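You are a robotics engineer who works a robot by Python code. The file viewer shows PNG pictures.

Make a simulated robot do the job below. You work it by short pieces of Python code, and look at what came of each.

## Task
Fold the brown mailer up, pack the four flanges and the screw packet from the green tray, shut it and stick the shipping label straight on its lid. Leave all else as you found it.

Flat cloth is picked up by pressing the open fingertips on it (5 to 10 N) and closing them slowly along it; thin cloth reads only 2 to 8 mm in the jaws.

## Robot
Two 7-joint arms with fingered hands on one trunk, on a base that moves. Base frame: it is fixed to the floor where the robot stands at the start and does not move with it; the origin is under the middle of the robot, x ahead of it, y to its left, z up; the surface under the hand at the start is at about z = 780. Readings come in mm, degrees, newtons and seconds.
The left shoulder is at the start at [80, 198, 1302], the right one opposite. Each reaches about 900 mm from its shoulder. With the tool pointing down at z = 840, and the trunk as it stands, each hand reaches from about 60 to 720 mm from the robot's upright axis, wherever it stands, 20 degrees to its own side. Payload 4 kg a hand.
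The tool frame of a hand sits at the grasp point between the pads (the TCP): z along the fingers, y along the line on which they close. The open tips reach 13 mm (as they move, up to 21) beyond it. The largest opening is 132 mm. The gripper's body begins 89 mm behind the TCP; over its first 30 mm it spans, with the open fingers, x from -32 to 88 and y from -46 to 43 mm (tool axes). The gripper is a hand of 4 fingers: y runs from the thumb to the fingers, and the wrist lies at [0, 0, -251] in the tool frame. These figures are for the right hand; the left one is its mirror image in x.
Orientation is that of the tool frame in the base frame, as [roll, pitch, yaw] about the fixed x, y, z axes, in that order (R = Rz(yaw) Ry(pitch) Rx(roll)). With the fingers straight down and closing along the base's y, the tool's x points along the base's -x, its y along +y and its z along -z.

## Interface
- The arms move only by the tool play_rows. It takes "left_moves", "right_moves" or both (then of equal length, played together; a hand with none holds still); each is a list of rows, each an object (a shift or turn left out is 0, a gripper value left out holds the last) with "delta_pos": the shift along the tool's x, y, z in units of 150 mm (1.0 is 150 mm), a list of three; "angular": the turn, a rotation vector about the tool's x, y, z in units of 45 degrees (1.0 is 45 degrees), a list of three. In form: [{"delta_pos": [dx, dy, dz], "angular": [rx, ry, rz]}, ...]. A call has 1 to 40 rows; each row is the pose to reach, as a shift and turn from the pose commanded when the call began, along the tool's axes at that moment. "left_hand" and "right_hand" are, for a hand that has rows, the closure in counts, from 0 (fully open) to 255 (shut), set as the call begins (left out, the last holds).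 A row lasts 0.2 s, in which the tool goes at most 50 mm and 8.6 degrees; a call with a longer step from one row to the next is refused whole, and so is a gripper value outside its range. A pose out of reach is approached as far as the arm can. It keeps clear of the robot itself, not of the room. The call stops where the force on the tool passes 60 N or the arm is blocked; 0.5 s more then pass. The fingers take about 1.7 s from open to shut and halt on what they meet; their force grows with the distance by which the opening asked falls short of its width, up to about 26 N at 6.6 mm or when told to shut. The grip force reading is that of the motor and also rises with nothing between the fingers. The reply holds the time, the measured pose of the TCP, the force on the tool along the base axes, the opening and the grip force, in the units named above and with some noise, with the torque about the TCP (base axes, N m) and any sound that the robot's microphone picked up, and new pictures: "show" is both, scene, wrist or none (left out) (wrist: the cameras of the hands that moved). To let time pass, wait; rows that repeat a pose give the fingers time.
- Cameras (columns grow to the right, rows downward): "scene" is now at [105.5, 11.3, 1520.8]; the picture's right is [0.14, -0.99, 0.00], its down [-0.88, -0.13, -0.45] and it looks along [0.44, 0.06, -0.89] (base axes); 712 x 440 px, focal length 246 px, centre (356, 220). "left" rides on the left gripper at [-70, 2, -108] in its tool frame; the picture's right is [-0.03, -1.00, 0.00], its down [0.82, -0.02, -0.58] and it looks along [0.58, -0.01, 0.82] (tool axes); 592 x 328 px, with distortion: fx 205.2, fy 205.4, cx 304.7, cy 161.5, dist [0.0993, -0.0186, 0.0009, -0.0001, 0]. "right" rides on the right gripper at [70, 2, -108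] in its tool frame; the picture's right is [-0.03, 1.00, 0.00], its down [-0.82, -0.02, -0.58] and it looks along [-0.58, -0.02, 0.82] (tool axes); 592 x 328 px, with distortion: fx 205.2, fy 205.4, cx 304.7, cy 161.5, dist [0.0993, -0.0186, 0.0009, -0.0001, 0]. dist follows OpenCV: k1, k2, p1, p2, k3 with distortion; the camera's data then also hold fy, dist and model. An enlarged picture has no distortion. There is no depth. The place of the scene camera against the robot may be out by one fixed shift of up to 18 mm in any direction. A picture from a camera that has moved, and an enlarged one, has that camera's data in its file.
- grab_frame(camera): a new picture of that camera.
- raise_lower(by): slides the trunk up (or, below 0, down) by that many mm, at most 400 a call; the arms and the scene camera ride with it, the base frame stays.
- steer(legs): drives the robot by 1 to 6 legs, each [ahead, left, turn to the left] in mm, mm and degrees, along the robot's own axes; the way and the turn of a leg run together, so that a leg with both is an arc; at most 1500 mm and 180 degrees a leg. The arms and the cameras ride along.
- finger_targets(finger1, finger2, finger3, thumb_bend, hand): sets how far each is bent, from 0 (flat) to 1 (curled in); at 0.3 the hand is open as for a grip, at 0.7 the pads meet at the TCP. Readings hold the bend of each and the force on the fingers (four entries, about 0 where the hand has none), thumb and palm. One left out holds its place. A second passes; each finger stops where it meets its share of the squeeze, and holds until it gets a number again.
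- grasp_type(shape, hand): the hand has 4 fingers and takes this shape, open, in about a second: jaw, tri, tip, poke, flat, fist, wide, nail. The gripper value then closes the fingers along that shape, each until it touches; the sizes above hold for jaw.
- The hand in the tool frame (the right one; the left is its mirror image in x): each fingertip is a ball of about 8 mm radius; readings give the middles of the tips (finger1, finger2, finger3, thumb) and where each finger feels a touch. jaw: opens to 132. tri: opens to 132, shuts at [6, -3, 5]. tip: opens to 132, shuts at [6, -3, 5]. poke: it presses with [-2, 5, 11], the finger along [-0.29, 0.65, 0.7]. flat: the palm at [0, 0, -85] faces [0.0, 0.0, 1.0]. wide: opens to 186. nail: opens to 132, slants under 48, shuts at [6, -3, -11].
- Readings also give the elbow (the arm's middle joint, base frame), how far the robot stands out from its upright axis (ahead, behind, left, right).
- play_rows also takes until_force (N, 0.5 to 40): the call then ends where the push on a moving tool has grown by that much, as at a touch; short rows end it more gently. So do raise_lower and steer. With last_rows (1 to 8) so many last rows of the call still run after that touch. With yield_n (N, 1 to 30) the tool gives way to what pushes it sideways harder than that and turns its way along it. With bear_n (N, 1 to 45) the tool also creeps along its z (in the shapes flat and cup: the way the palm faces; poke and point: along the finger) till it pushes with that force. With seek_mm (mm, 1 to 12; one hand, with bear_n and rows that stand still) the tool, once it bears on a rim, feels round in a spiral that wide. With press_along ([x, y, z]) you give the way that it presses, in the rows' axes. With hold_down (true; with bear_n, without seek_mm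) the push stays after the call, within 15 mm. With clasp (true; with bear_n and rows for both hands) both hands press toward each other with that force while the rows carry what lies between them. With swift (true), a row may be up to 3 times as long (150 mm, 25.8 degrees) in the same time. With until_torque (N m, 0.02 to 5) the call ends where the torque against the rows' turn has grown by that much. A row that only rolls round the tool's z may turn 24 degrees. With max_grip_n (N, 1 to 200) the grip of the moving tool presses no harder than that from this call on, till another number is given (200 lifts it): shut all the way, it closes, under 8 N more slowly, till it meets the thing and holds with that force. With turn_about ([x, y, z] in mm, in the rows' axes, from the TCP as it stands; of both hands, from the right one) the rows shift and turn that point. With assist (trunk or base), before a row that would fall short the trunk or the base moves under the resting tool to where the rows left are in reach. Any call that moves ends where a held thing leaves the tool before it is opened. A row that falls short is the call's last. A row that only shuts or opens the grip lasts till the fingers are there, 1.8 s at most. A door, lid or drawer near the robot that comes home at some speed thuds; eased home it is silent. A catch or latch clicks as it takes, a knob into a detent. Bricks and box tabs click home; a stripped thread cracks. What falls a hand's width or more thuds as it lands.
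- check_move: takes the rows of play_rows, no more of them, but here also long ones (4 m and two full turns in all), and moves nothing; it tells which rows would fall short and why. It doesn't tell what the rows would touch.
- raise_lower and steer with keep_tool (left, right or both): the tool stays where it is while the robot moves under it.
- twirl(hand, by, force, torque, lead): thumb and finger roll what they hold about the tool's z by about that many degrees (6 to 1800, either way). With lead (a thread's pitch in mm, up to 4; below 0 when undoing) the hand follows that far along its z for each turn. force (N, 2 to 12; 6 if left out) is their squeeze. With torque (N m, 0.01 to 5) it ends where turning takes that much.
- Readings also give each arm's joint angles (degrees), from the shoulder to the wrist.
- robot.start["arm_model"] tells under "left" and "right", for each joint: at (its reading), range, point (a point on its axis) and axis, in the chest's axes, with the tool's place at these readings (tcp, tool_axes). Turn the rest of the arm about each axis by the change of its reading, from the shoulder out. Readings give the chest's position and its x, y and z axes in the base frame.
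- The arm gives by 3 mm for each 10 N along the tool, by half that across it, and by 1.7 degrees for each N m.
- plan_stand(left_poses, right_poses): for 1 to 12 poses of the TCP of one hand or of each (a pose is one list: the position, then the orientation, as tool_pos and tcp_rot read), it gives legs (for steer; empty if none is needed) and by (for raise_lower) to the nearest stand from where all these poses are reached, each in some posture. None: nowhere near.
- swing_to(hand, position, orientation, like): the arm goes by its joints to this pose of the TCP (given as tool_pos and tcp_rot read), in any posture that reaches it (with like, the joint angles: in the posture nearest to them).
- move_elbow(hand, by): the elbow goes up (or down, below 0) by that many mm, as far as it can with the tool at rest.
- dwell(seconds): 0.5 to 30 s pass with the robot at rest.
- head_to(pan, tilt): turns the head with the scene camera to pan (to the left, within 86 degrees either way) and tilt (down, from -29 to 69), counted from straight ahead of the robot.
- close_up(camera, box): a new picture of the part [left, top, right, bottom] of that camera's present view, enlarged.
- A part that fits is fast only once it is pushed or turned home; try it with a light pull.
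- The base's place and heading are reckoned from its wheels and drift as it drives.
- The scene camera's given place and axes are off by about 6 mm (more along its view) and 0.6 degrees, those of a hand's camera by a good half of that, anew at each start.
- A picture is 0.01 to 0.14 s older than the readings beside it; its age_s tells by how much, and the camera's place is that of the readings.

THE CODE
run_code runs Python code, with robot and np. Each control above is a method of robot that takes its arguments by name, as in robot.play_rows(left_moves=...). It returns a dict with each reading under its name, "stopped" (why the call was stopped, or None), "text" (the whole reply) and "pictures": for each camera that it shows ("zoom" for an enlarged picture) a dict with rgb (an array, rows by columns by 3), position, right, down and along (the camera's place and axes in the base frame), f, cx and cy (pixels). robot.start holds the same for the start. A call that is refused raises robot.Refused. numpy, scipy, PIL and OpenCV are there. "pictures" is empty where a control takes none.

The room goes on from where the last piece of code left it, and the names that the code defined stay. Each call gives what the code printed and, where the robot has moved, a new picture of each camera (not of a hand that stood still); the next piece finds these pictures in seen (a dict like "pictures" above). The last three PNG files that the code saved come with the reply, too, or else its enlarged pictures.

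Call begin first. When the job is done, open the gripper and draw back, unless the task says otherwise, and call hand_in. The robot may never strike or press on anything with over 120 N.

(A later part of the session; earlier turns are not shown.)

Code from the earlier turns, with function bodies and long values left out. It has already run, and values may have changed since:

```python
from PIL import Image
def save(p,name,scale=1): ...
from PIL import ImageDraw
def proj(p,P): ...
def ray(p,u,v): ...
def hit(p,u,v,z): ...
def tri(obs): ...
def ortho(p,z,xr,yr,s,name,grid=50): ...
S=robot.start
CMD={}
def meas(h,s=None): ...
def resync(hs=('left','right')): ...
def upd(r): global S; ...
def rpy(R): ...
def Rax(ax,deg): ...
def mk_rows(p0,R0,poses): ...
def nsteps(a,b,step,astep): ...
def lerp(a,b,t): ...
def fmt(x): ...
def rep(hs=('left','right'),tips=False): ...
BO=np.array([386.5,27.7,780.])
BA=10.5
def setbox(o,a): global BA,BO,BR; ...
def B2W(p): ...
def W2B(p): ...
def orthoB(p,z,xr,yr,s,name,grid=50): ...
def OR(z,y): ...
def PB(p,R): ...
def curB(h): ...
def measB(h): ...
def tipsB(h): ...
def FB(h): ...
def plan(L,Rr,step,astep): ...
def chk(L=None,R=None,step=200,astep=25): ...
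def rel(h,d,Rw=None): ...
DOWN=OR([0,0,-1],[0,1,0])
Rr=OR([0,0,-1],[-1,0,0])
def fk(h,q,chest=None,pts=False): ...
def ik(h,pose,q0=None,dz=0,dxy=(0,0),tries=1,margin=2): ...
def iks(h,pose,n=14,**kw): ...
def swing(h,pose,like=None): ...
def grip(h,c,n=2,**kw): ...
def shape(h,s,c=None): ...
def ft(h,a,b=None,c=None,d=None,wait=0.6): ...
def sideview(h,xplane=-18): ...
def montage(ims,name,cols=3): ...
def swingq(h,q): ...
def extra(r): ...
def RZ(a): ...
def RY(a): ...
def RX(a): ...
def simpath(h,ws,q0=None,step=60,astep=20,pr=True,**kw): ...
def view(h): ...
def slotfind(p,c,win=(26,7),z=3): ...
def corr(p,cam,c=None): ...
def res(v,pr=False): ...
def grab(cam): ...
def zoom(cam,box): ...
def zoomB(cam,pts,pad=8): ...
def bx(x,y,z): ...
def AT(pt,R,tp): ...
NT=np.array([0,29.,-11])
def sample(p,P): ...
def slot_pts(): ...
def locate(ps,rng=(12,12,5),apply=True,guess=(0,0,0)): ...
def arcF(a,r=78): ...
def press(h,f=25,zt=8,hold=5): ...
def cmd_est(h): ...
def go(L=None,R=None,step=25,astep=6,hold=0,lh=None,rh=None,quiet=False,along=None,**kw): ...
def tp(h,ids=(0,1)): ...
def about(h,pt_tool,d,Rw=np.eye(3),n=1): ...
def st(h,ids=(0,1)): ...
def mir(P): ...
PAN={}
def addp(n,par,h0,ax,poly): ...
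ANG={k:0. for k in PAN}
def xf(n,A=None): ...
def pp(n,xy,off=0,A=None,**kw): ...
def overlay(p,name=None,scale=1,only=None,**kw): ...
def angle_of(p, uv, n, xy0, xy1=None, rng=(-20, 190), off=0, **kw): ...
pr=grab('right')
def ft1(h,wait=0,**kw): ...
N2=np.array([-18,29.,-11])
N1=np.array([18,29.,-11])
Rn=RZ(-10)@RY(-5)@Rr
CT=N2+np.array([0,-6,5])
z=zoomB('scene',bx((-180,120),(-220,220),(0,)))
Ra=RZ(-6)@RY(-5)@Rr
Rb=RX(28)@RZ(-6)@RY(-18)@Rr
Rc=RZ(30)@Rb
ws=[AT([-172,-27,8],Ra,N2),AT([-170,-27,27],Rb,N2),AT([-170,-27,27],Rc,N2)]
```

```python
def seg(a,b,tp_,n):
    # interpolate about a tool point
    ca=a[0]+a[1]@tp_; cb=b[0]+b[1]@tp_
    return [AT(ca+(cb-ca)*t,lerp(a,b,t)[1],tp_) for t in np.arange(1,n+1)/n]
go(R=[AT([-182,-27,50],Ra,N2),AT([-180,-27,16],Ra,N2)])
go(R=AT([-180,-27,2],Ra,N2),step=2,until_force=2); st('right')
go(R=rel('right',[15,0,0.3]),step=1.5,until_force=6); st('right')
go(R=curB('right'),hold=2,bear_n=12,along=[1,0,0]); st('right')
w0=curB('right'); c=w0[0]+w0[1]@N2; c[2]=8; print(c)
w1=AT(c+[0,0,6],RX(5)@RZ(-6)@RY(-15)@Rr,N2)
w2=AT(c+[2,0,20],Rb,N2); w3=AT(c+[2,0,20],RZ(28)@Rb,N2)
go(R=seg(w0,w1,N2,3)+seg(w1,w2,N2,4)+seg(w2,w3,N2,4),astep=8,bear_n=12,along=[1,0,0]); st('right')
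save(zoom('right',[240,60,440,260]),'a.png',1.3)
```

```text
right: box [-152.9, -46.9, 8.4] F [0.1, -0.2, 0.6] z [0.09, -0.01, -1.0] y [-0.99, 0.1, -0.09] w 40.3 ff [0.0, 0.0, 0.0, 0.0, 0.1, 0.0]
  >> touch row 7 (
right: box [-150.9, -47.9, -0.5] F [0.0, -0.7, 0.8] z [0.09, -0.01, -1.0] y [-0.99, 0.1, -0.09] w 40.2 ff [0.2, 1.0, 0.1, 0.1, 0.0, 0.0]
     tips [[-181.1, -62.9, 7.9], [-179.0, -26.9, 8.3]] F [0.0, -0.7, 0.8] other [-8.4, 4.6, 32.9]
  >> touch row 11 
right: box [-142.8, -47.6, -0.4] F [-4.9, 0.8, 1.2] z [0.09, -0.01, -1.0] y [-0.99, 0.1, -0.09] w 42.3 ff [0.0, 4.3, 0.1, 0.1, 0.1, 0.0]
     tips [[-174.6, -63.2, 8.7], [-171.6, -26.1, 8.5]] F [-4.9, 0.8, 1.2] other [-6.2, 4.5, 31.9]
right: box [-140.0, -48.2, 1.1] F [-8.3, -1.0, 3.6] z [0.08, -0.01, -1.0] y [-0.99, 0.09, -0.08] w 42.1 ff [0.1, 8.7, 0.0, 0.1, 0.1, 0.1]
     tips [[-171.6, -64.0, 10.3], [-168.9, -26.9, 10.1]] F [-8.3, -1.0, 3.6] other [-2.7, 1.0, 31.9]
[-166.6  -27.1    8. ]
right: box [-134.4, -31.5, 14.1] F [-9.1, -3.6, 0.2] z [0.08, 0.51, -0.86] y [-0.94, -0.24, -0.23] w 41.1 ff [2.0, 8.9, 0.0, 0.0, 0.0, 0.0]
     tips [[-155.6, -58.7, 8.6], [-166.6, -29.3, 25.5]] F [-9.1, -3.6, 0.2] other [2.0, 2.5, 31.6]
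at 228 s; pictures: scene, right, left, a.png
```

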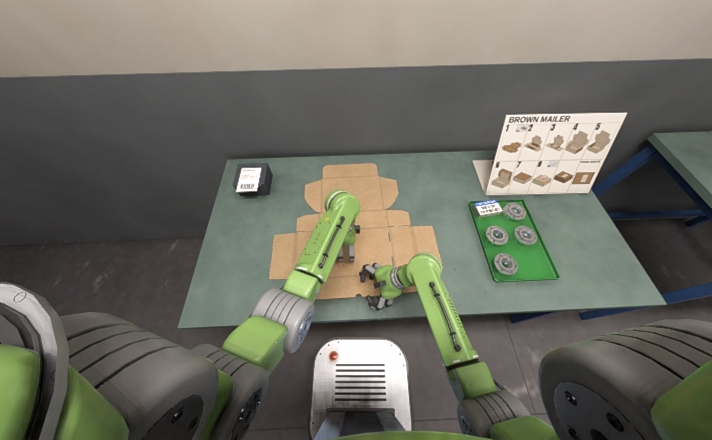

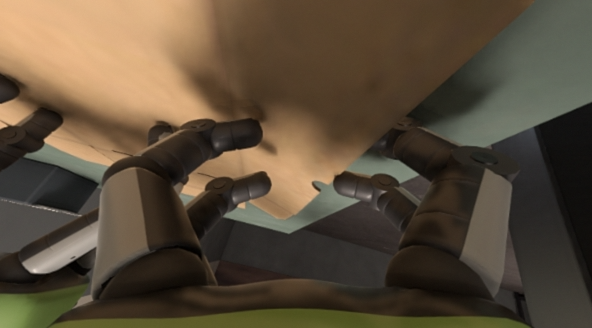

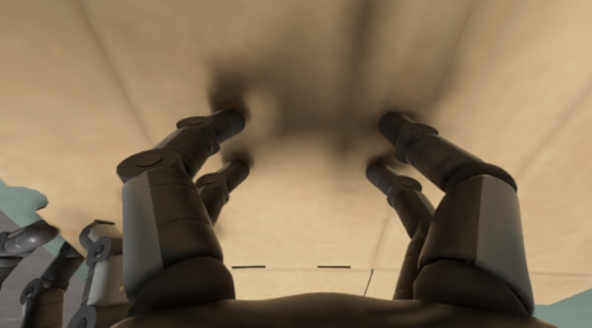

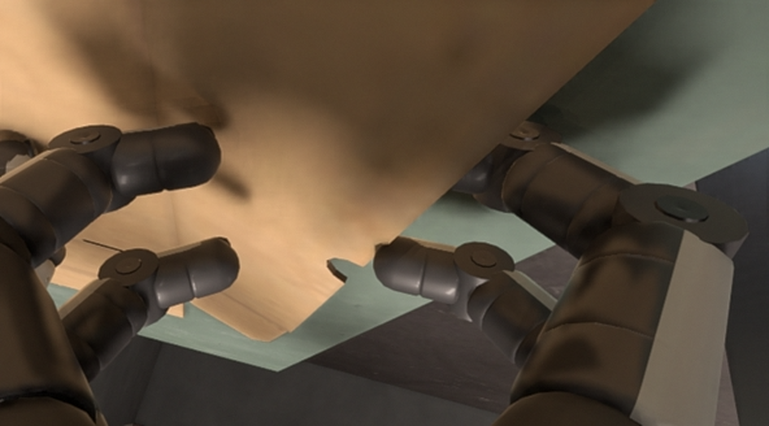

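```python
w0=curB('right'); c=w0[0]+w0[1]@N2
w1=AT(c+[-1,0,1],RZ(26)@RX(12)@RZ(-6)@RY(-18)@Rr,N2)
go(R=seg(w0,w1,N2,3),astep=8); st('right')
w0=curB('right'); c1=w0[0]+w0[1]@N1
w2=AT([-141,c1[1],32],RZ(5)@RY(-15)@Rr,N1)
go(R=seg(w0,w2,N1,5),astep=8); st('right')
locate([grab('left'),grab('right')],rng=(8,2,1.5))
def tipF(a,r=60,y=-45):
    b=np.radians(a)-np.arcsin(9.5/r); return np.array([-88.5-r*np.cos(b),y,1.5+r*np.sin(b)])
def moment(h,hx=-88.5):
    c=tipsB(h)[:2].mean(0)-[hx,0,1.5]; F=-FB(h); return c[2]*F[0]-c[0]*F[2]
for a in (45,60,75,90):
    go(R=AT(tipF(a),RY(-10)@Rr,NT),step=8,hold=3,quiet=True); st('right'); print('    a',a,'M',round(moment('right')))
```

```text
right: box [-133.2, -34.7, 19.7] F [-6.5, -0.6, -2.3] z [0.2, 0.28, -0.94] y [-0.92, -0.27, -0.28] w 40.7 ff [3.5, 8.0, 0.1, 0.0, 0.1, 0.0]
     tips [[-157.2, -62.2, 16.5], [-164.8, -28.4, 28.1]] F [-6.5, -0.6, -2.3] other [3.9, 0.0, 32.7]
right: box [-110.3, -42.7, 27.7] F [-6.0, -1.0, -2.7] z [0.26, 0.02, -0.97] y [-0.96, -0.08, -0.26] w 40.4 ff [4.4, 1.1, 0.0, 0.0, 0.1, 0.0]
     tips [[-139.4, -62.4, 31.6], [-139.4, -27.0, 28.9]] F [-6.0, -1.0, -2.7] other [5.2, 2.0, 32.2]
locate [ 4.5 -0.   0.6] score 24.0
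     tips [[-135.2, -63.6, 36.9], [-136.0, -27.3, 37.1]] F [-5.9, 0.9, -2.3] other [1.7, 1.5, 32.6]
    a 45 M 316
     tips [[-124.4, -62.8, 48.6], [-125.0, -27.3, 46.8]] F [-3.8, 1.3, -4.2] other [0.2, -0.1, 32.8]
    a 60 M 327
     tips [[-111.3, -63.4, 57.3], [-111.9, -27.1, 57.0]] F [-2.6, -0.2, -3.3] other [1.6, 1.3, 33.3]
    a 75 M 224
     tips [[-96.0, -64.4, 61.2], [-96.2, -27.6, 61.3]] F [-3.8, 0.9, -1.8] other [2.3, 0.2, 32.9]
    a 90 M 241
at 237 s; pictures: scene, right
```

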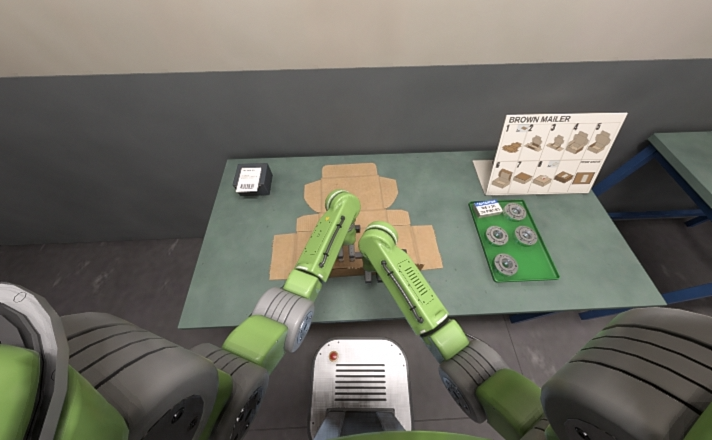

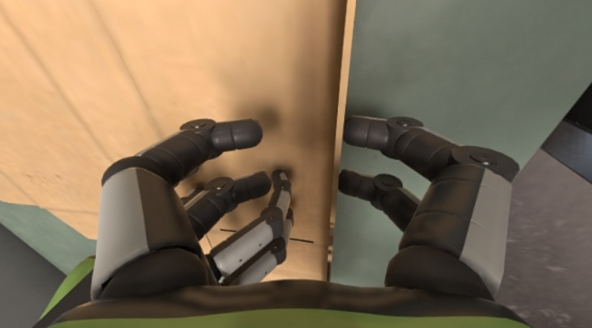

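```python
for a in (82,74,66,58,50):
    go(R=AT(tipF(a),RY(-10)@Rr,NT),step=8,hold=4,quiet=True); print('    a',a,'M',round(moment('right')),S['right_finger forces'],fmt(FB('right')))
pr=grab('right'); overlay(pr,'a.png',2.2,F=60)
```

```text
a 82 M 212 [1.4, 1.1, 0.0, 0.0, 0.0, 0.0] [-3.5, -0.1, -0.2]
    a 74 M 70 [0.8, 0.8, 0.0, 0.0, 0.0, 0.0] [-0.5, -0.9, -1.8]
  (resync right 5.1 0.2 )
    a 66 M 41 [0.7, 0.2, 0.0, 0.0, 0.0, 0.1] [-0.9, -1.1, 0.2]
    a 58 M -19 [0.1, 0.0, 0.0, 0.1, 0.1, 0.0] [0.3, 0.8, 0.1]
    a 50 M 13 [0.0, 0.0, 0.1, 0.1, 0.1, 0.0] [0.5, -0.8, -0.7]
at 245 s; pictures: scene, right, a.png
```

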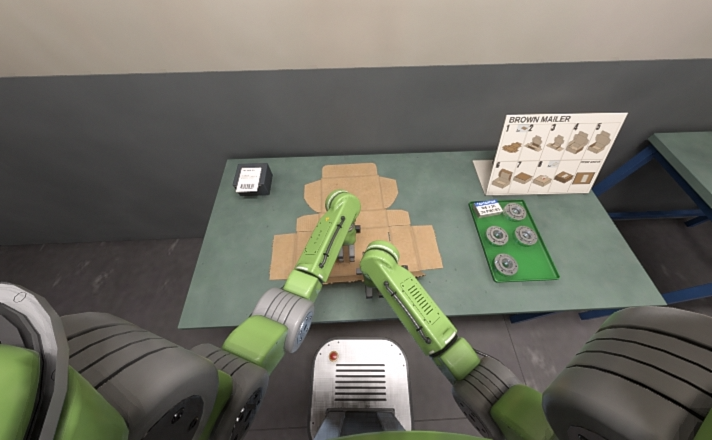

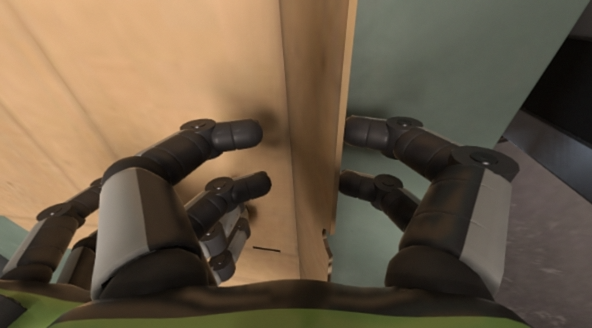

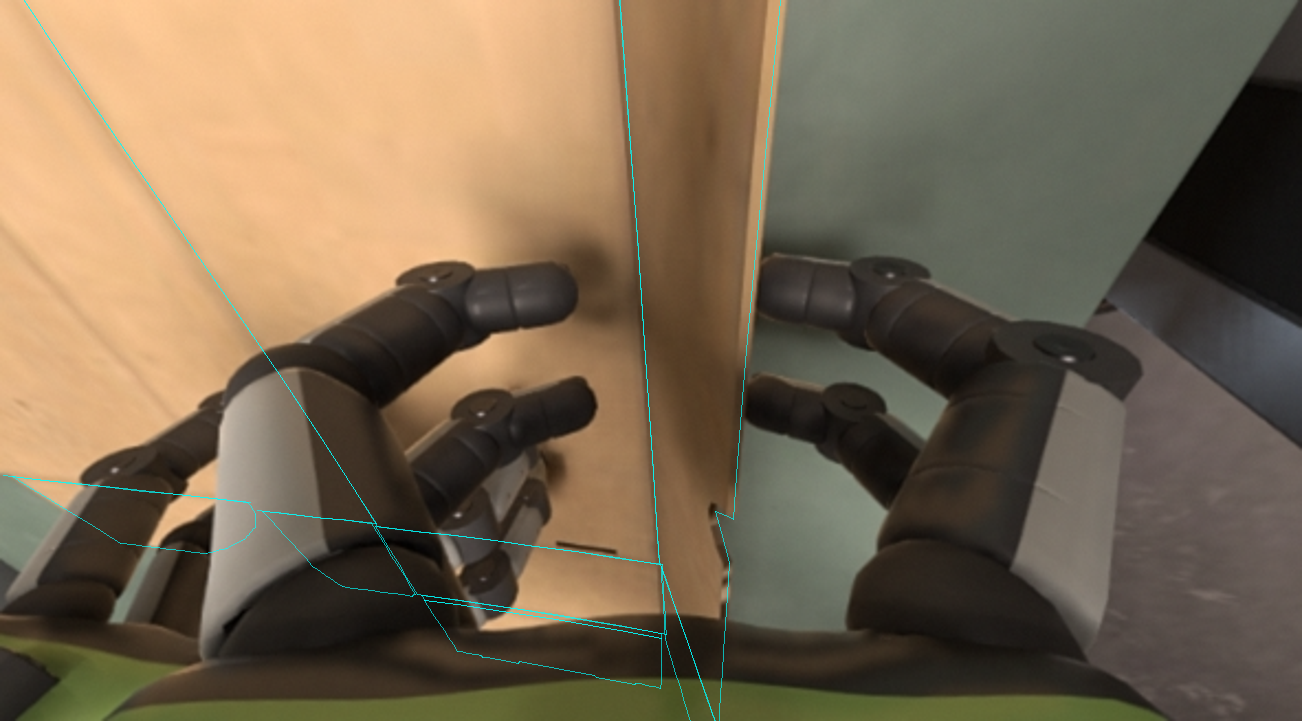

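```python
def lift(h,dz=25,**kw):
    CMD[h]=cmd_est(h); go(**{'L' if h=='left' else 'R':rel(h,[0,0,dz])},quiet=True,hold=1,**kw); CMD[h]=meas(h) if np.linalg.norm(meas(h)[0]-CMD[h][0])>2.5 else CMD[h]
lift('left',22)
go(L=([45,70,28],Rr),lh=190,hold=2); press('left',28)
locate([grab('left'),grab('right')],rng=(4,2,1.5))
go(R=[AT(tipF(a),RY(-5)@Rr,NT) for a in (60,75,90)],step=10,quiet=True)
for a in (105,115,122):
    go(R=AT(tipF(a),RY(-5)@Rr,NT),step=8,hold=4,quiet=True); print('    a',a,'M',round(moment('right')),S['right_finger forces'],fmt(FB('right')),fmt(tipsB('right')[0]))
a_=overlay(grab('right'),None,1.5,F=122)
go(R=[AT(tipF(a),RY(-5)@Rr,NT) for a in (110,95,80)],step=8,hold=4,quiet=True)
b_=overlay(grab('right'),None,1.5,F=90); montage([a_,b_],'a.png',2)
```

```text
(resync left 10.1 0.2 )
left: box [46.8, 68.7, 25.6] F [0.9, -0.4, -0.3] z [0.0, -0.0, -1.0] y [-1.0, -0.0, 0.0] w 31.8 ff [0.1, 0.0, 0.1, 0.0, 0.0, 0.0]
  >> touch row 6 (
left: box [46.7, 68.9, 16.9] F [-6.3, 3.7, 28.8] z [-0.0, -0.0, -1.0] y [-1.0, 0.0, 0.0] w 34.7 ff [9.8, 11.8, 2.7, 0.0, 5.1, 0.0]
   tips [[21.0, 87.2, 13.1], [20.7, 50.8, 12.4], [70.5, 50.4, 11.9], [71.9, 87.7, 12.8]] J [-13.8, 2.2, 31.9, 53.8, 34.1, -106.7, -127.9] elb [-237.7, 165.2, 311.5]
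locate [ 0.9 -0.1 -0.1] score 34.8
    a 105 M 212 [1.3, 1.8, 0.1, 0.1, 0.0, 0.0] [-3.5, -1.2, -1.0] [-85.6, -63.7, 62.3]
    a 115 M 210 [1.1, 2.7, 0.0, 0.0, 0.1, 0.1] [-3.4, 0.1, 0.7] [-75.2, -63.0, 60.0]
    a 122 M 202 [1.0, 2.7, 0.0, 0.0, 0.2, 0.1] [-3.2, 0.2, 0.8] [-68.0, -63.4, 58.9]
at 259 s; pictures: scene, right, left, a.png
```

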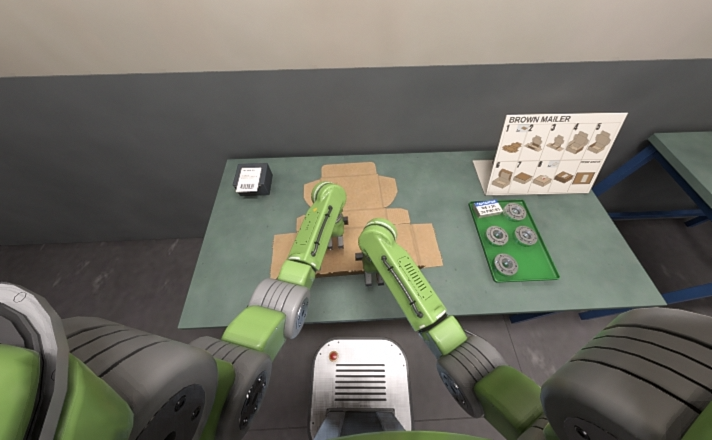

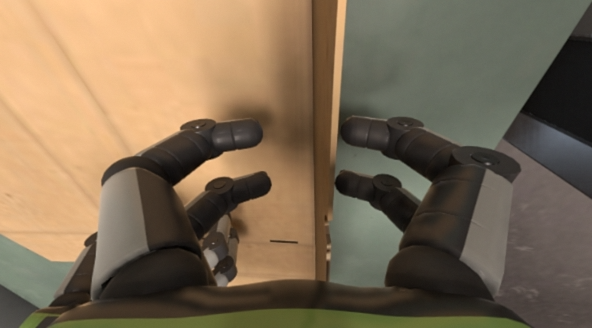

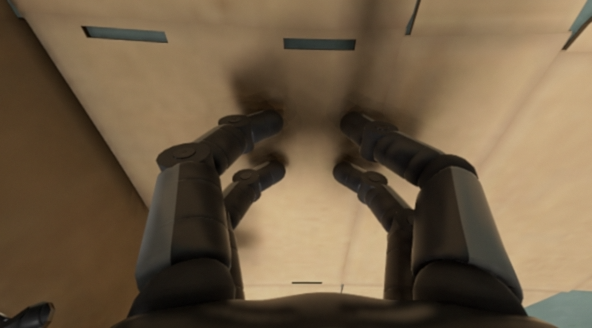

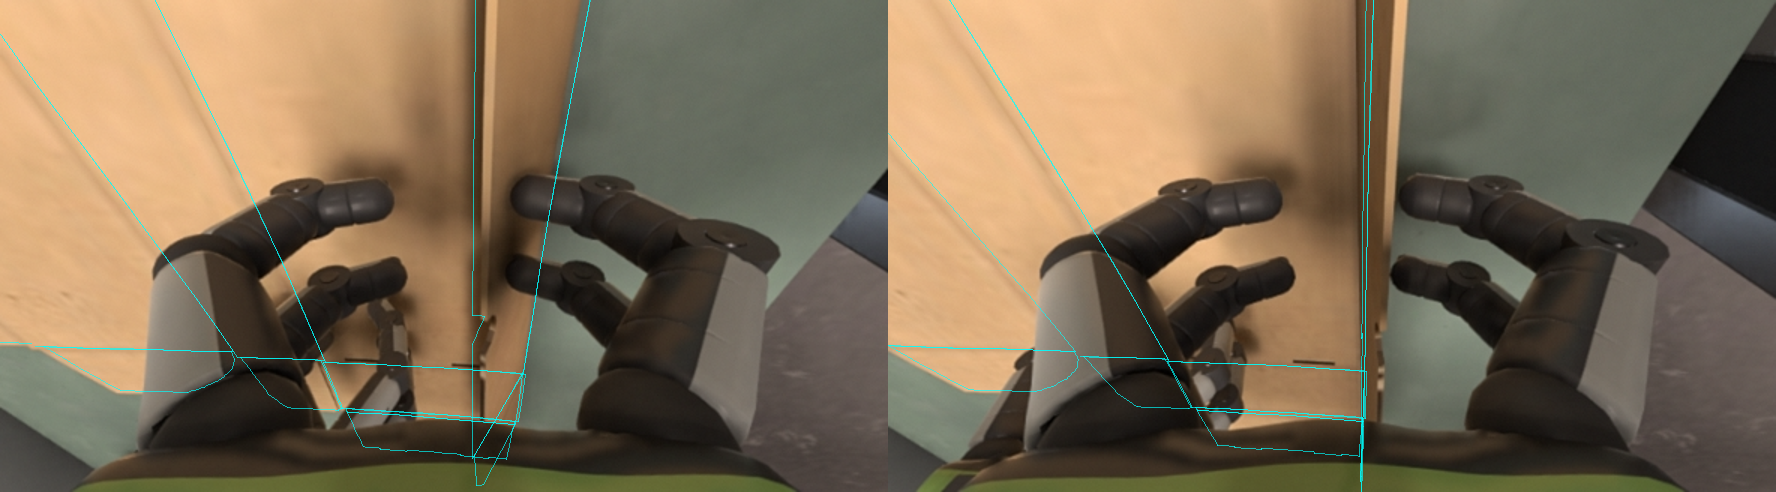

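```python
pr=grab('right')
print(angle_of(pr,(342.5,20),'F',(-166.5,-130),(-166.5,0)), S['right_finger forces'])
go(R=[AT(tipF(a),RY(-5)@Rr,NT) for a in (95,110,122,131)],step=10,hold=4,quiet=True); print(round(moment('right')))
p1=grab('right')
go(R=[AT(tipF(a),RY(-5)@Rr,NT) for a in (115,100,85,78)],step=10,hold=4,quiet=True); print(S['right_finger forces'])
p2=grab('right')
montage([overlay(p1,None,1.5,F=128),overlay(p2,None,1.5,F=90)],'a.png',2)
```

```text
[(84.0, 0.8)] [0.1, 0.0, 0.0, 0.1, 0.0, 0.0]
310
[0.0, 0.0, 0.1, 0.1, 0.0, 0.1]
at 264 s; pictures: scene, a.png
```

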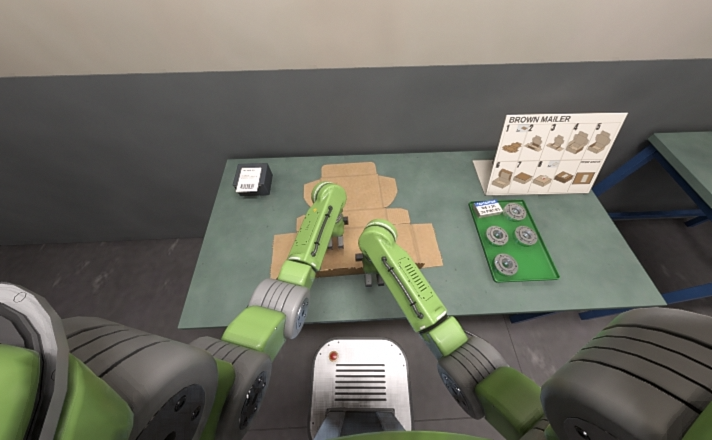

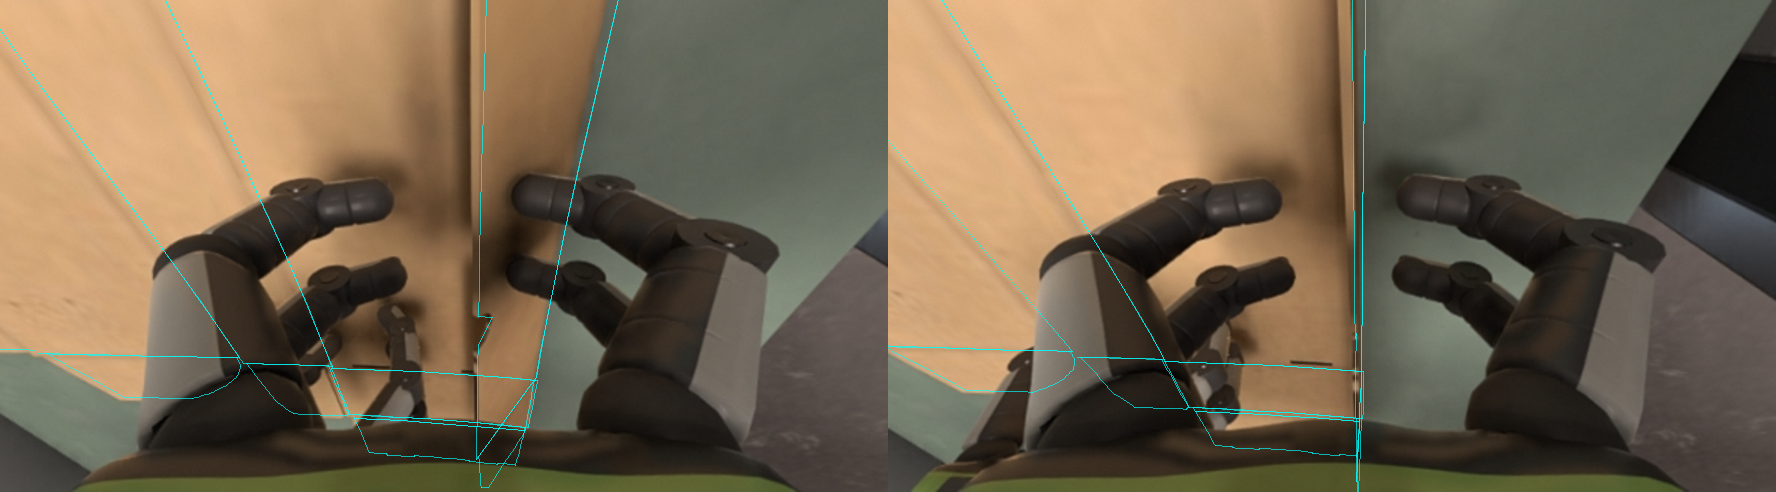

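```python
ANG['F']=93
go(R=[AT(tipF(84)+[0,0,45],RY(-5)@Rr,NT),([-60,-230,130],Rr)],quiet=True)
lift('left',25); go(L=([10,20,40],Rr),lh=40,hold=3)
z=zoomB('scene',bx((-100,200),(-220,220),(0,)))
locate([grab('left'),grab('right'),z],rng=(4,4,1.5)); print(BO,BA, fmt(W2B(S['robot x, y, heading'][:2]+[780])), S['chest position'])
N3=np.array([-18,-29.,-11]); N4=np.array([18,-29.,-11]); NB=(N3+N4)/2
Ra=RZ(6)@RX(5)@DOWN; Rb=RY(-28)@RZ(6)@RX(18)@DOWN; Rc=RZ(-28)@Rb
def lidpose(a,r=185,y=-150,lam=80,lag=0):
    c=np.array([88.5+r*np.cos(np.radians(a)),y,1.5+r*np.sin(np.radians(a))])
    return AT(c,RY(-(a-lag))@RX(lam)@DOWN,NB)
ws=[([100,-260,100],DOWN),AT([295,-200,8],Ra,N3),AT([295,-196,28],Rb,N3),AT([295,-196,28],Rc,N3),lidpose(15,y=-170,lam=45),lidpose(35,lam=70),lidpose(60),lidpose(90),lidpose(130,lag=15,lam=90)]
for dz,dx in [(0,0),(-100,0),(-100,60)]:
    print(dz,dx); simpath('right',ws,dz=dz,dxy=(dx,0))
```

```text
(resync left 5.6 0.2 )
left: box [10.9, 20.8, 37.6] F [-0.4, 0.2, -0.6] z [-0.0, -0.0, -1.0] y [-1.0, -0.0, 0.0] w 111.6 ff [0.0, 0.0, 0.0, 0.1, 0.1, 0.0]
locate [ 2.9 -2.3  0.9] score 63.2
[415.8  49.6 780. ] 15.50259123298016 [-463.9, 22.1, 0.0] [-32.7, -51.8, 1380.6]
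0 0
   right [100.0, -260.0, 100.0] err 0.0 [   4.   14.   42.   37.   37. -113.  -62.]
   right [274.0, -172.2, -0.4] err 75.3 [ -5.  59. -12.  19.  20. -57. -83.]
   right [277.0, -167.1, 16.8] err 48.5 [  -0.   56.  -12.   19.   41.  -43. -113.]
   right [292.7, -162.0, 16.8] err 23.0 [ -5.  56. -12.  19.  16. -32. -69.]
   right [263.9, -141.7, 61.7] err 52.4 [   5.   58.  -12.   19.   67.  -67. -108.]
   right [226.6, -129.7, 126.9] err 46.2 [  12.   56.  -12.   19.   98.  -89. -128.]
   right [157.9, -134.1, 175.0] err 33.3 [  16.   54.  -12.   19.  115. -112. -144.]
   right [61.9, -134.1, 186.5] err 3.0 [  20.   29.   -4.   47.  133. -132. -150.]
   right [-56.7, -139.0, 131.0] err 0.0 [  26.   14.   11.   38.  147. -162. -163.]
-100 0
   right [100.0, -260.0, 100.0] err 0.0 [   4.   10.   64.   28.   45. -128.  -53.]
   right [274.0, -172.2, -0.4] err 45.1 [ -4.  68. -12.  19.  26. -75. -77.]
   right [277.0, -167.1, 16.8] err 16.0 [  1.  52.  -7.  38.  44. -72. -94.]
   right [292.7, -162.0, 16.8] err 0.0 [ -5.  46.  -5.  45.  23. -66. -56.]
   right [263.9, -141.7, 61.7] err 23.6 [  7.  67. -12.  19.  72. -84. -97.]
   right [226.6, -129.7, 126.9] err 17.2 [  12.   63.  -12.   19.  104. -103. -115.]
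   right [157.9, -134.1, 175.0] err 3.8 [  16.   77.  -24.    4.  120. -121. -143.]
   right [61.9, -134.1, 186.5] err 43.8 [  19.   72.  -24.    4.  140. -147. -160.]
   right [-56.7, -139.0, 131.0] err 72.3 [  22.   64.  -24.    4.  141. -162. -170.]
-100 60
   right [100.0, -260.0, 100.0] err 0.0 [   5.   -9.   78.   36.   48. -132.  -52.]
   right [274.0, -172.2, -0.4] err 10.9 [ -4.  67. -12.  19.  30. -85. -74.]
   right [277.0, -167.1, 16.8] err 0.0 [  2.  32.   1.  64.  47. -87. -84.]
   right [292.7, -162.0, 16.8] err 0.0 [ -5.  29.   2.  67.  27. -79. -51.]
   right [263.9, -141.7, 61.7] err 0.0 [   9.   51.   -6.   39.   79. -103.  -83.]
   right [226.6, -129.7, 126.9] err 0.0 [  14.   44.   -5.   44.  112. -117.  -97.]
   right [157.9, -134.1, 175.0] err 0.0 [  18.   29.    0.   62.  134. -132. -102.]
   right [61.9, -134.1, 186.5] err 0.0 [  24.   10.    3.   85.  147. -140. -118.]
   right [-56.7, -139.0, 131.0] err 17.1 [  31.  -31.   92.    4.  144. -162. -164.]
at 269 s; pictures: scene, right, left, 312_zoom.png
```

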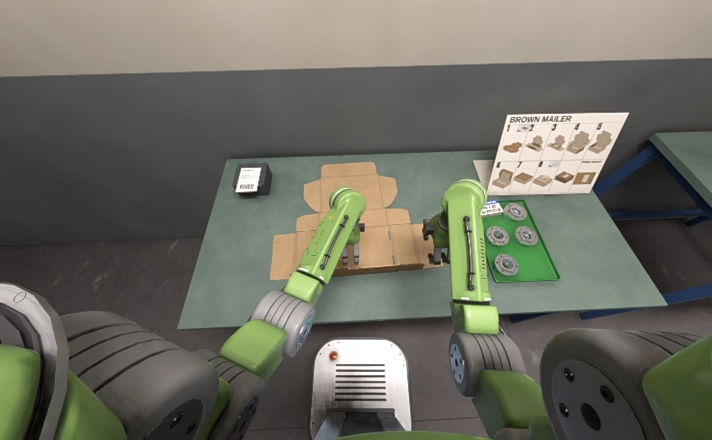

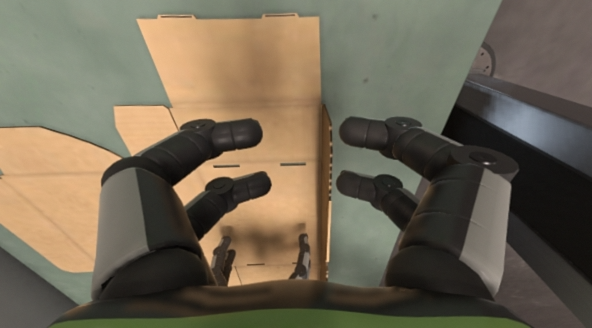

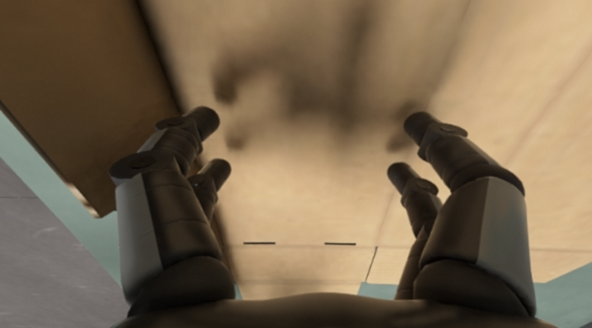

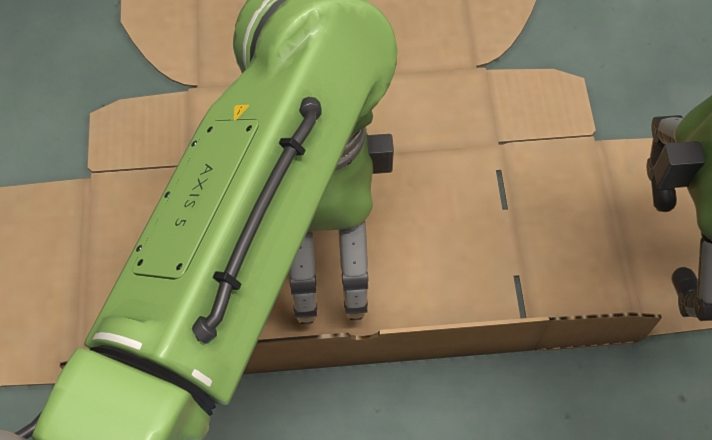

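```python
def drag(h,newO,newA,f=10,step=10):
    k='L' if h=='left' else 'R'
    p,R=curB(h)
    go(**{k:(np.array([p[0],p[1],8]),R)},step=2.5,until_force=3,quiet=True)
    go(**{k:curB(h)},hold=3,bear_n=f,quiet=True)
    p,R=curB(h); Rw=RZ(newA-BA); t=W2B(newO); t[2]=0
    go(**{k:(Rw@p+t,Rw@R)},step=step,astep=3,bear_n=f,hold=1)
    setbox(newO,newA)
rb=np.array(S['robot x, y, heading']); 
newO=np.array([rb[0],rb[1],780])+RZ(rb[2])@np.array([378,15,0]); print(newO, W2B(newO))
drag('left',newO,rb[2])
lift('left',25)
z=zoomB('scene',bx((-100,200),(-220,220),(0,)))
locate([grab('left'),grab('right'),z],rng=(12,8,3)); print(BO,BA)
for dz,dx in [(-40,0),(-90,0)]:
    print(dz,dx); simpath('right',ws,dz=dz,dxy=(dx,0))
```

```text
[331.8  30.5 780. ] [-86.    4.1   0. ]
  >> touch row 11 
left: box [-74.2, 22.5, 16.4] F [1.9, -1.0, 9.6] z [-0.0, 0.0, -1.0] y [-1.0, 0.1, 0.0] w 111.8 ff [4.0, 3.6, 2.1, 0.0, 1.2, 0.0]
  (resync left 4.9 0.6 )
locate [25.9  1.   1.9] score 63.0
[357.1  36.3 780. ] 12.41992246640168
-40 0
   right [100.0, -260.0, 100.0] err 0.0 [   5.  -10.   65.   46.   44. -126.  -53.]
   right [274.0, -172.2, -0.4] err 21.7 [ -3.  62. -12.  19.  26. -75. -76.]
   right [277.0, -167.1, 16.8] err 0.0 [  3.  32.  -3.  57.  43. -74. -91.]
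   right [292.7, -162.0, 16.8] err 0.0 [ -5.  29.  -2.  60.  21. -66. -53.]
   right [263.9, -141.7, 61.7] err 1.3 [  10.   60.  -12.   19.   75.  -85. -102.]
   right [226.6, -129.7, 126.9] err 0.0 [  16.   51.  -11.   26.  107. -108. -116.]
   right [157.9, -134.1, 175.0] err 0.0 [  19.   29.   -2.   54.  128. -127. -115.]
   right [61.9, -134.1, 186.5] err 0.0 [  25.    8.    1.   78.  141. -136. -131.]
   right [-56.7, -139.0, 131.0] err 2.8 [  32.  -22.   73.    6.  142. -162. -170.]
-90 0
   right [100.0, -260.0, 100.0] err 0.0 [   5.  -13.   78.   39.   48. -132.  -49.]
   right [274.0, -172.2, -0.4] err 8.2 [ -3.  66. -12.  19.  30. -85. -72.]
   right [277.0, -167.1, 16.8] err 0.0 [  3.  29.   1.  66.  46. -86. -82.]
   right [292.7, -162.0, 16.8] err 0.0 [ -5.  27.   2.  68.  25. -78. -48.]
   right [263.9, -141.7, 61.7] err 0.0 [  10.   46.   -4.   44.   79. -103.  -80.]
   right [226.6, -129.7, 126.9] err 0.0 [  16.   39.   -4.   49.  111. -115.  -96.]
   right [157.9, -134.1, 175.0] err 0.0 [  19.   26.    0.   66.  132. -129. -103.]
   right [61.9, -134.1, 186.5] err 0.0 [  25.    7.    3.   87.  143. -136. -121.]
   right [-56.7, -139.0, 131.0] err 8.1 [  32.  -33.   91.    4.  144. -162. -165.]
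at 276 s; pictures: scene, left, 321_zoom.png
```

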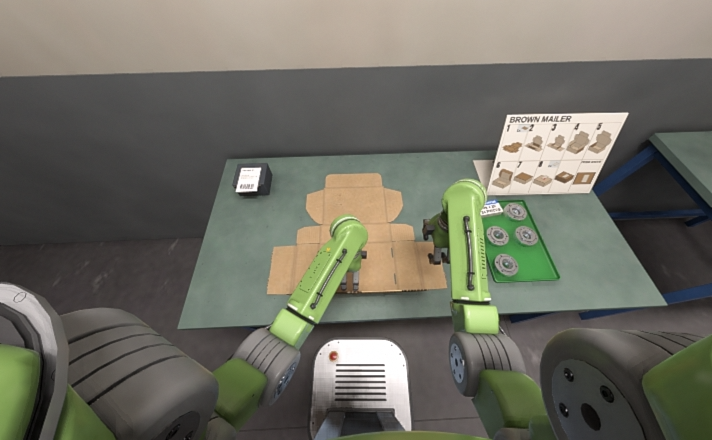

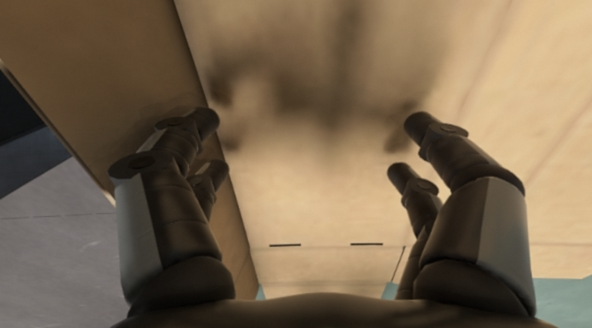

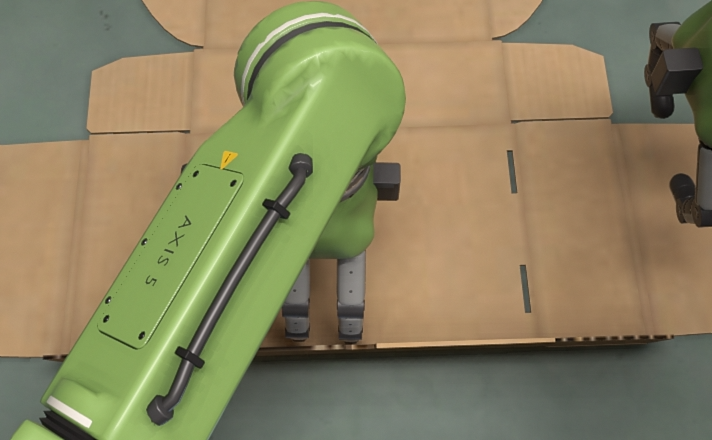

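```python
go(L=([0,25,125],Rr),R=([60,-260,170],DOWN),step=30,astep=8)
r=upd(robot.steer(legs=[[38,8,2.0]])); print(r['stopped'],extra(r),S['robot x, y, heading'])
r=upd(robot.raise_lower(by=-60)); resync(); rep()
z=zoomB('scene',bx((-100,200),(-220,220),(0,)))
locate([grab('left'),grab('right'),z],rng=(8,6,3)); print(BO,BA,fmt(W2B(S['robot x, y, heading'][:2]+[780])),S['chest position'])
simpath('right',ws); chk(R=ws[:6])
z=zoomB('scene',bx((-100,420),(-300,300),(0,))); overlay(z,'a.png',1.6)
```

```text
(resync right 4.2 0.6 )
left: box [1.6, 22.5, 125.3] F [0.8, 0.1, -0.1] z [-0.01, 0.0, -1.0] y [-1.0, -0.0, 0.01] w 111.8 ff [0.0, 0.0, 0.0, 0.0, 0.0, 0.1]
right: box [57.4, -258.2, 172.7] F [0.3, -0.4, 0.0] z [-0.01, -0.0, -1.0] y [0.0, 1.0, -0.0] w 41.3 ff [0.1, 0.0, 0.0, 0.0, 0.0, 0.0]
None  [-2.2, -37.8, 12.3]
left: box [38.8, 43.6, 63.9] F [-0.3, -0.9, 0.0] z [-0.01, 0.01, -1.0] y [-1.0, -0.04, 0.01] w 111.8 ff [0.0, 0.0, 0.1, 0.0, 0.0, 0.0]
right: box [105.5, -235.4, 113.0] F [0.9, -0.1, 0.3] z [-0.0, -0.01, -1.0] y [-0.03, 1.0, -0.01] w 41.3 ff [0.1, 0.1, 0.0, 0.1, 0.1, 0.0]
locate [-0.1  0.3  0.2] score 47.5
[356.9  36.5 780. ] 12.615204044857272 [-367.0, 5.9, 0.0] [1.7, -36.5, 1322.3]
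   right [100.0, -260.0, 100.0] err 0.0 [  10.  -24.   75.   52.   48. -131.  -52.]
   right [274.0, -172.2, -0.4] err 0.0 [ -0.  43.  14.  20.  32. -92. -70.]
   right [277.0, -167.1, 16.8] err 0.0 [  6.   9.  28.  54.  45. -81. -88.]
   right [292.7, -162.0, 16.8] err 0.0 [ -2.   6.  29.  56.  24. -71. -52.]
   right [263.9, -141.7, 61.7] err 0.0 [  14.   26.   22.   36.   79. -103.  -83.]
   right [226.6, -129.7, 126.9] err 0.0 [  20.   21.   21.   38.  112. -117.  -99.]
   right [157.9, -134.1, 175.0] err 0.0 [  25.    7.   28.   50.  133. -134. -107.]
   right [61.9, -134.1, 186.5] err 0.0 [  32.  -13.   33.   68.  148. -146. -123.]
   right [-56.7, -139.0, 131.0] err 22.7 [  40.  -39.   93.    4.  137. -162. -170.]
every row is in reach
right fingertips at the last pose, as now bent (base frame): [[575.0, -48.0, 920.0], [603.0, -41.0, 941.0], [638.0, -54.0, 896.0], [609.0, -60.0, 876.0]]
at 282 s; pictures: scene, right, left, a.png
```

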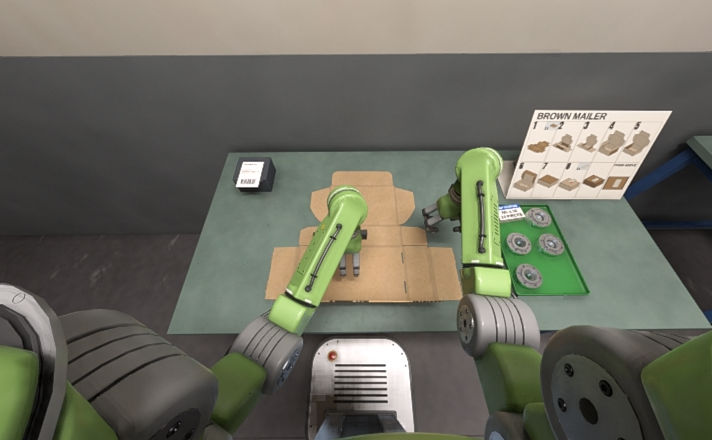

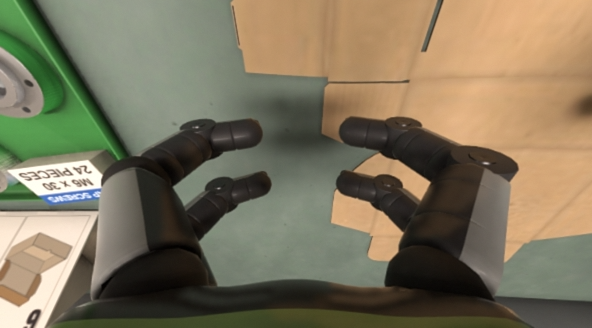

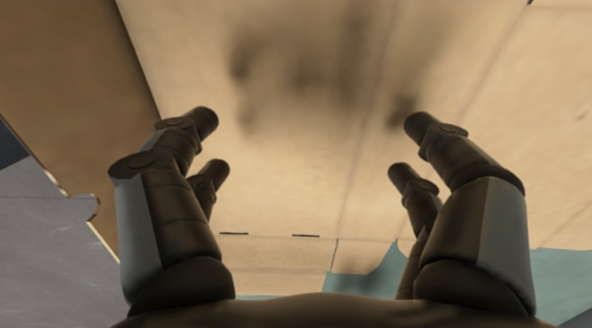

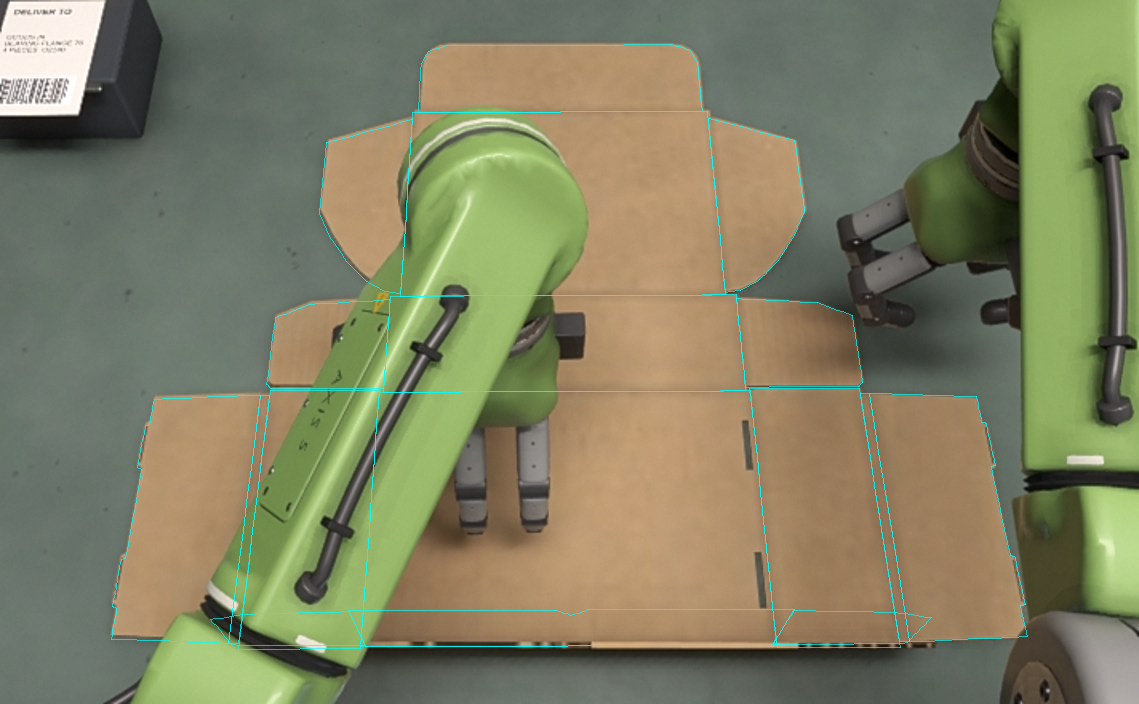

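```python
ANG['F']=78
go(L=([8,15,28],Rr),lh=55,hold=2); press('left',35)
locate([grab('left'),grab('right')],rng=(4,2,1.5))
def scoop(h,E,d,Rbase,lifter,sgn,f=6,lift_=20,roll=28,yaw=28,lean=(5,18),z0=0,gap=13):
    # E: edge point, d: inward direction, lifter: tool point, sgn=+1 if the lifter lies to the left of the wedge looking along d
    k='L' if h=='left' else 'R'; d=np.array(d,float); side=np.cross([0,0,1],d); E=np.array([E[0],E[1],0.])
    def O(le,ro,ya): return RZ(sgn*ya)@Rax(d,sgn*ro)@RZ(-sgn*6)@Rax(side,-le)@Rbase
    Ra=O(lean[0],0,0); s0=E-d*gap
    go(**{k:[AT(s0+[0,0,z0+50],Ra,lifter),AT(s0+[0,0,z0+17],Ra,lifter)]},quiet=True,hold=1)
    go(**{k:AT(s0+[0,0,z0+2],Ra,lifter)},step=2,until_force=2,quiet=True); st(h,range(4))
    go(**{k:rel(h,d*(gap+1)+[0,0,.3])},step=1.5,until_force=min(f*.6,5),quiet=True); st(h,range(4))
    go(**{k:curB(h)},hold=2,bear_n=f,along=d,quiet=True); st(h,range(4))
    w0=curB(h); c=w0[0]+w0[1]@lifter; c[2]=max(min(c[2],z0+9),z0+8)
    w1=AT(c+[0,0,6],O(lean[1]-3,5,0),lifter); w2=AT(c+d*1+[0,0,lift_],O(lean[1],roll,0),lifter); w3=AT(c+d*1+[0,0,lift_],O(lean[1],roll,yaw),lifter)
    go(**{k:seg(w0,w1,lifter,3)+seg(w1,w2,lifter,4)+seg(w2,w3,lifter,4)},astep=8,bear_n=f,along=d,quiet=True); st(h,range(4))
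    return O
O=scoop('right',(295,-190.5),(0,1,0),DOWN,N3,-1,f=5,lift_=21)
save(zoom('right',[160,60,400,260]),'a.png',1.3)
```

```text
left: box [8.3, 16.6, 28.1] F [0.7, 0.3, 0.4] z [0.0, -0.0, -1.0] y [-1.0, -0.0, -0.0] w 101.2 ff [0.0, 0.1, 0.0, 0.0, 0.0, 0.0]
  >> touch row 7 (
left: box [10.0, 16.2, 15.9] F [-3.2, 4.2, 36.5] z [0.0, -0.01, -1.0] y [-1.0, -0.0, -0.0] w 104.7 ff [18.0, 3.6, 12.3, 0.0, 2.5, 0.0]
   tips [[-51.5, 33.6, 11.1], [-50.2, -1.8, 10.9], [68.1, -2.2, 10.9], [69.9, 33.8, 10.9]] J [-32.0, -23.9, 51.2, 71.4, 42.5, -122.1, -105.5] elb [-247.5, 179.3, 257.9]
locate [-1.2 -0.8  0.3] score 26.6
  >> touch row 7 (
     tips [[253.7, -150.2, 12.7], [289.0, -144.5, 12.5], [295.1, -201.6, 8.3], [259.7, -206.1, 8.8]] F [0.4, 0.3, 1.1] other [-6.8, 6.3, 36.1]
  >> touch row 7 (
     tips [[253.3, -145.7, 13.6], [288.6, -140.1, 13.4], [295.1, -198.7, 8.8], [259.3, -201.5, 9.6]] F [-0.4, -1.8, 1.5] other [-6.2, 6.0, 36.0]
     tips [[254.2, -144.9, 14.0], [289.5, -139.5, 13.8], [295.9, -198.7, 8.7], [259.9, -200.8, 9.9]] F [-0.7, -3.5, 3.2] other [-4.7, 6.4, 35.3]
     tips [[276.1, -134.3, 23.1], [306.4, -143.8, 39.5], [291.9, -194.9, 28.6], [262.4, -188.1, 10.4]] F [-0.7, -1.9, -0.6] other [-3.0, 5.8, 34.8]
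at 298 s; pictures: scene, right, left, a.png
```

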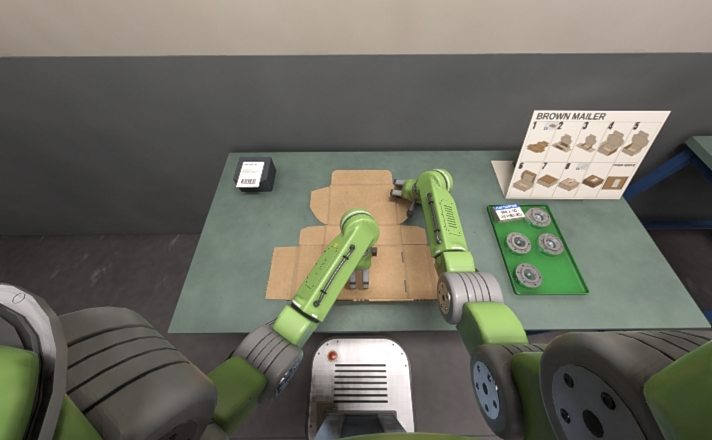

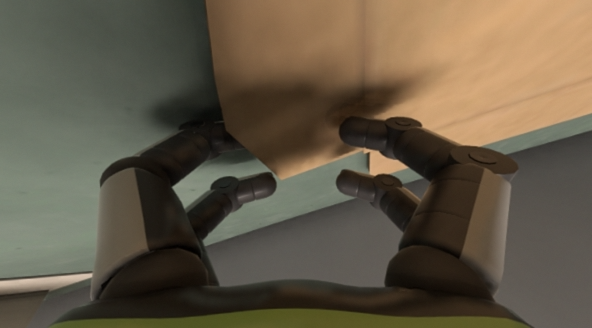

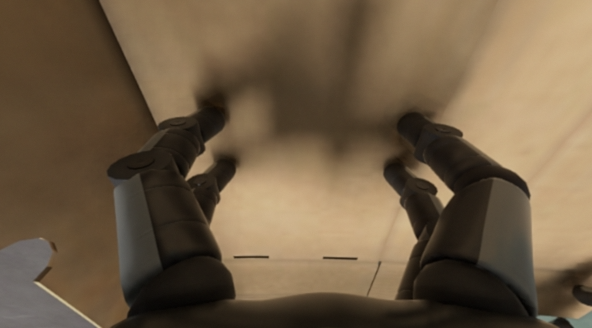

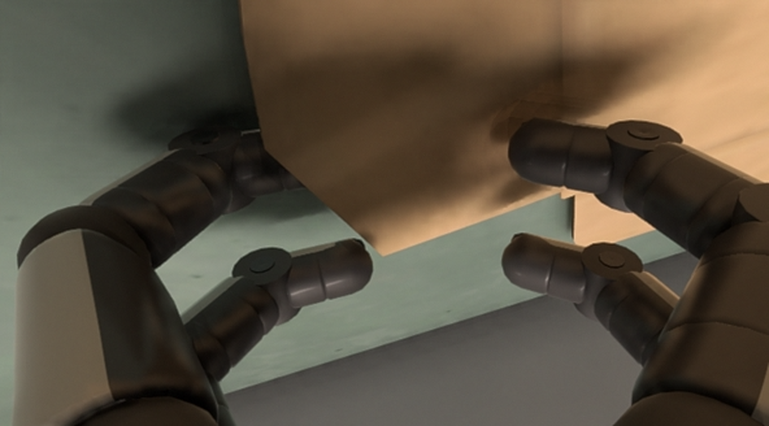

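```python
w0=curB('right'); c=w0[0]+w0[1]@N4; print(c)
w1=AT(c+[0,3,9],O(30,15,24),N4)
w2=AT(c+[-2,8,28],O(40,5,14),N4)
go(R=seg(w0,w1,N4,3),astep=8,quiet=True); st('right',range(4)); print(S['right_finger forces'])
go(R=seg(w1,w2,N4,3),astep=8,quiet=True); st('right',range(4)); print(S['right_finger forces'])
a_=grab('right')
w3=lidpose(17,y=-172,lam=55,lag=3)
go(R=seg(w2,w3,N4,4),astep=8,quiet=True,hold=1); st('right',range(4)); print(S['right_finger forces'])
montage([a_,grab('right')],'a.png',2)
```

```text
[ 262.7 -187.2   10.3]
     tips [[273.8, -135.4, 45.1], [307.1, -144.0, 54.7], [297.6, -194.7, 29.4], [265.5, -184.6, 19.2]] F [-2.9, -3.2, -1.4] other [-3.2, 5.7, 33.6]
[0.0, 0.0, 3.1, 0.0, 3.6, 0.0]
     tips [[265.4, -134.9, 73.2], [300.8, -138.0, 77.1], [298.0, -182.8, 40.9], [262.2, -177.5, 37.9]] F [0.7, -0.4, -2.3] other [-1.8, 6.6, 33.7]
[0.0, 0.1, 0.0, 0.0, 1.6, 0.0]
     tips [[239.6, -139.2, 95.1], [273.9, -137.6, 105.1], [285.6, -170.9, 59.4], [251.0, -170.8, 49.1]] F [1.0, -1.4, -1.7] other [-2.7, 6.4, 35.5]
[0.0, 0.0, 0.0, 0.1, 2.1, 0.0]
at 301 s; pictures: scene, right, a.png
```

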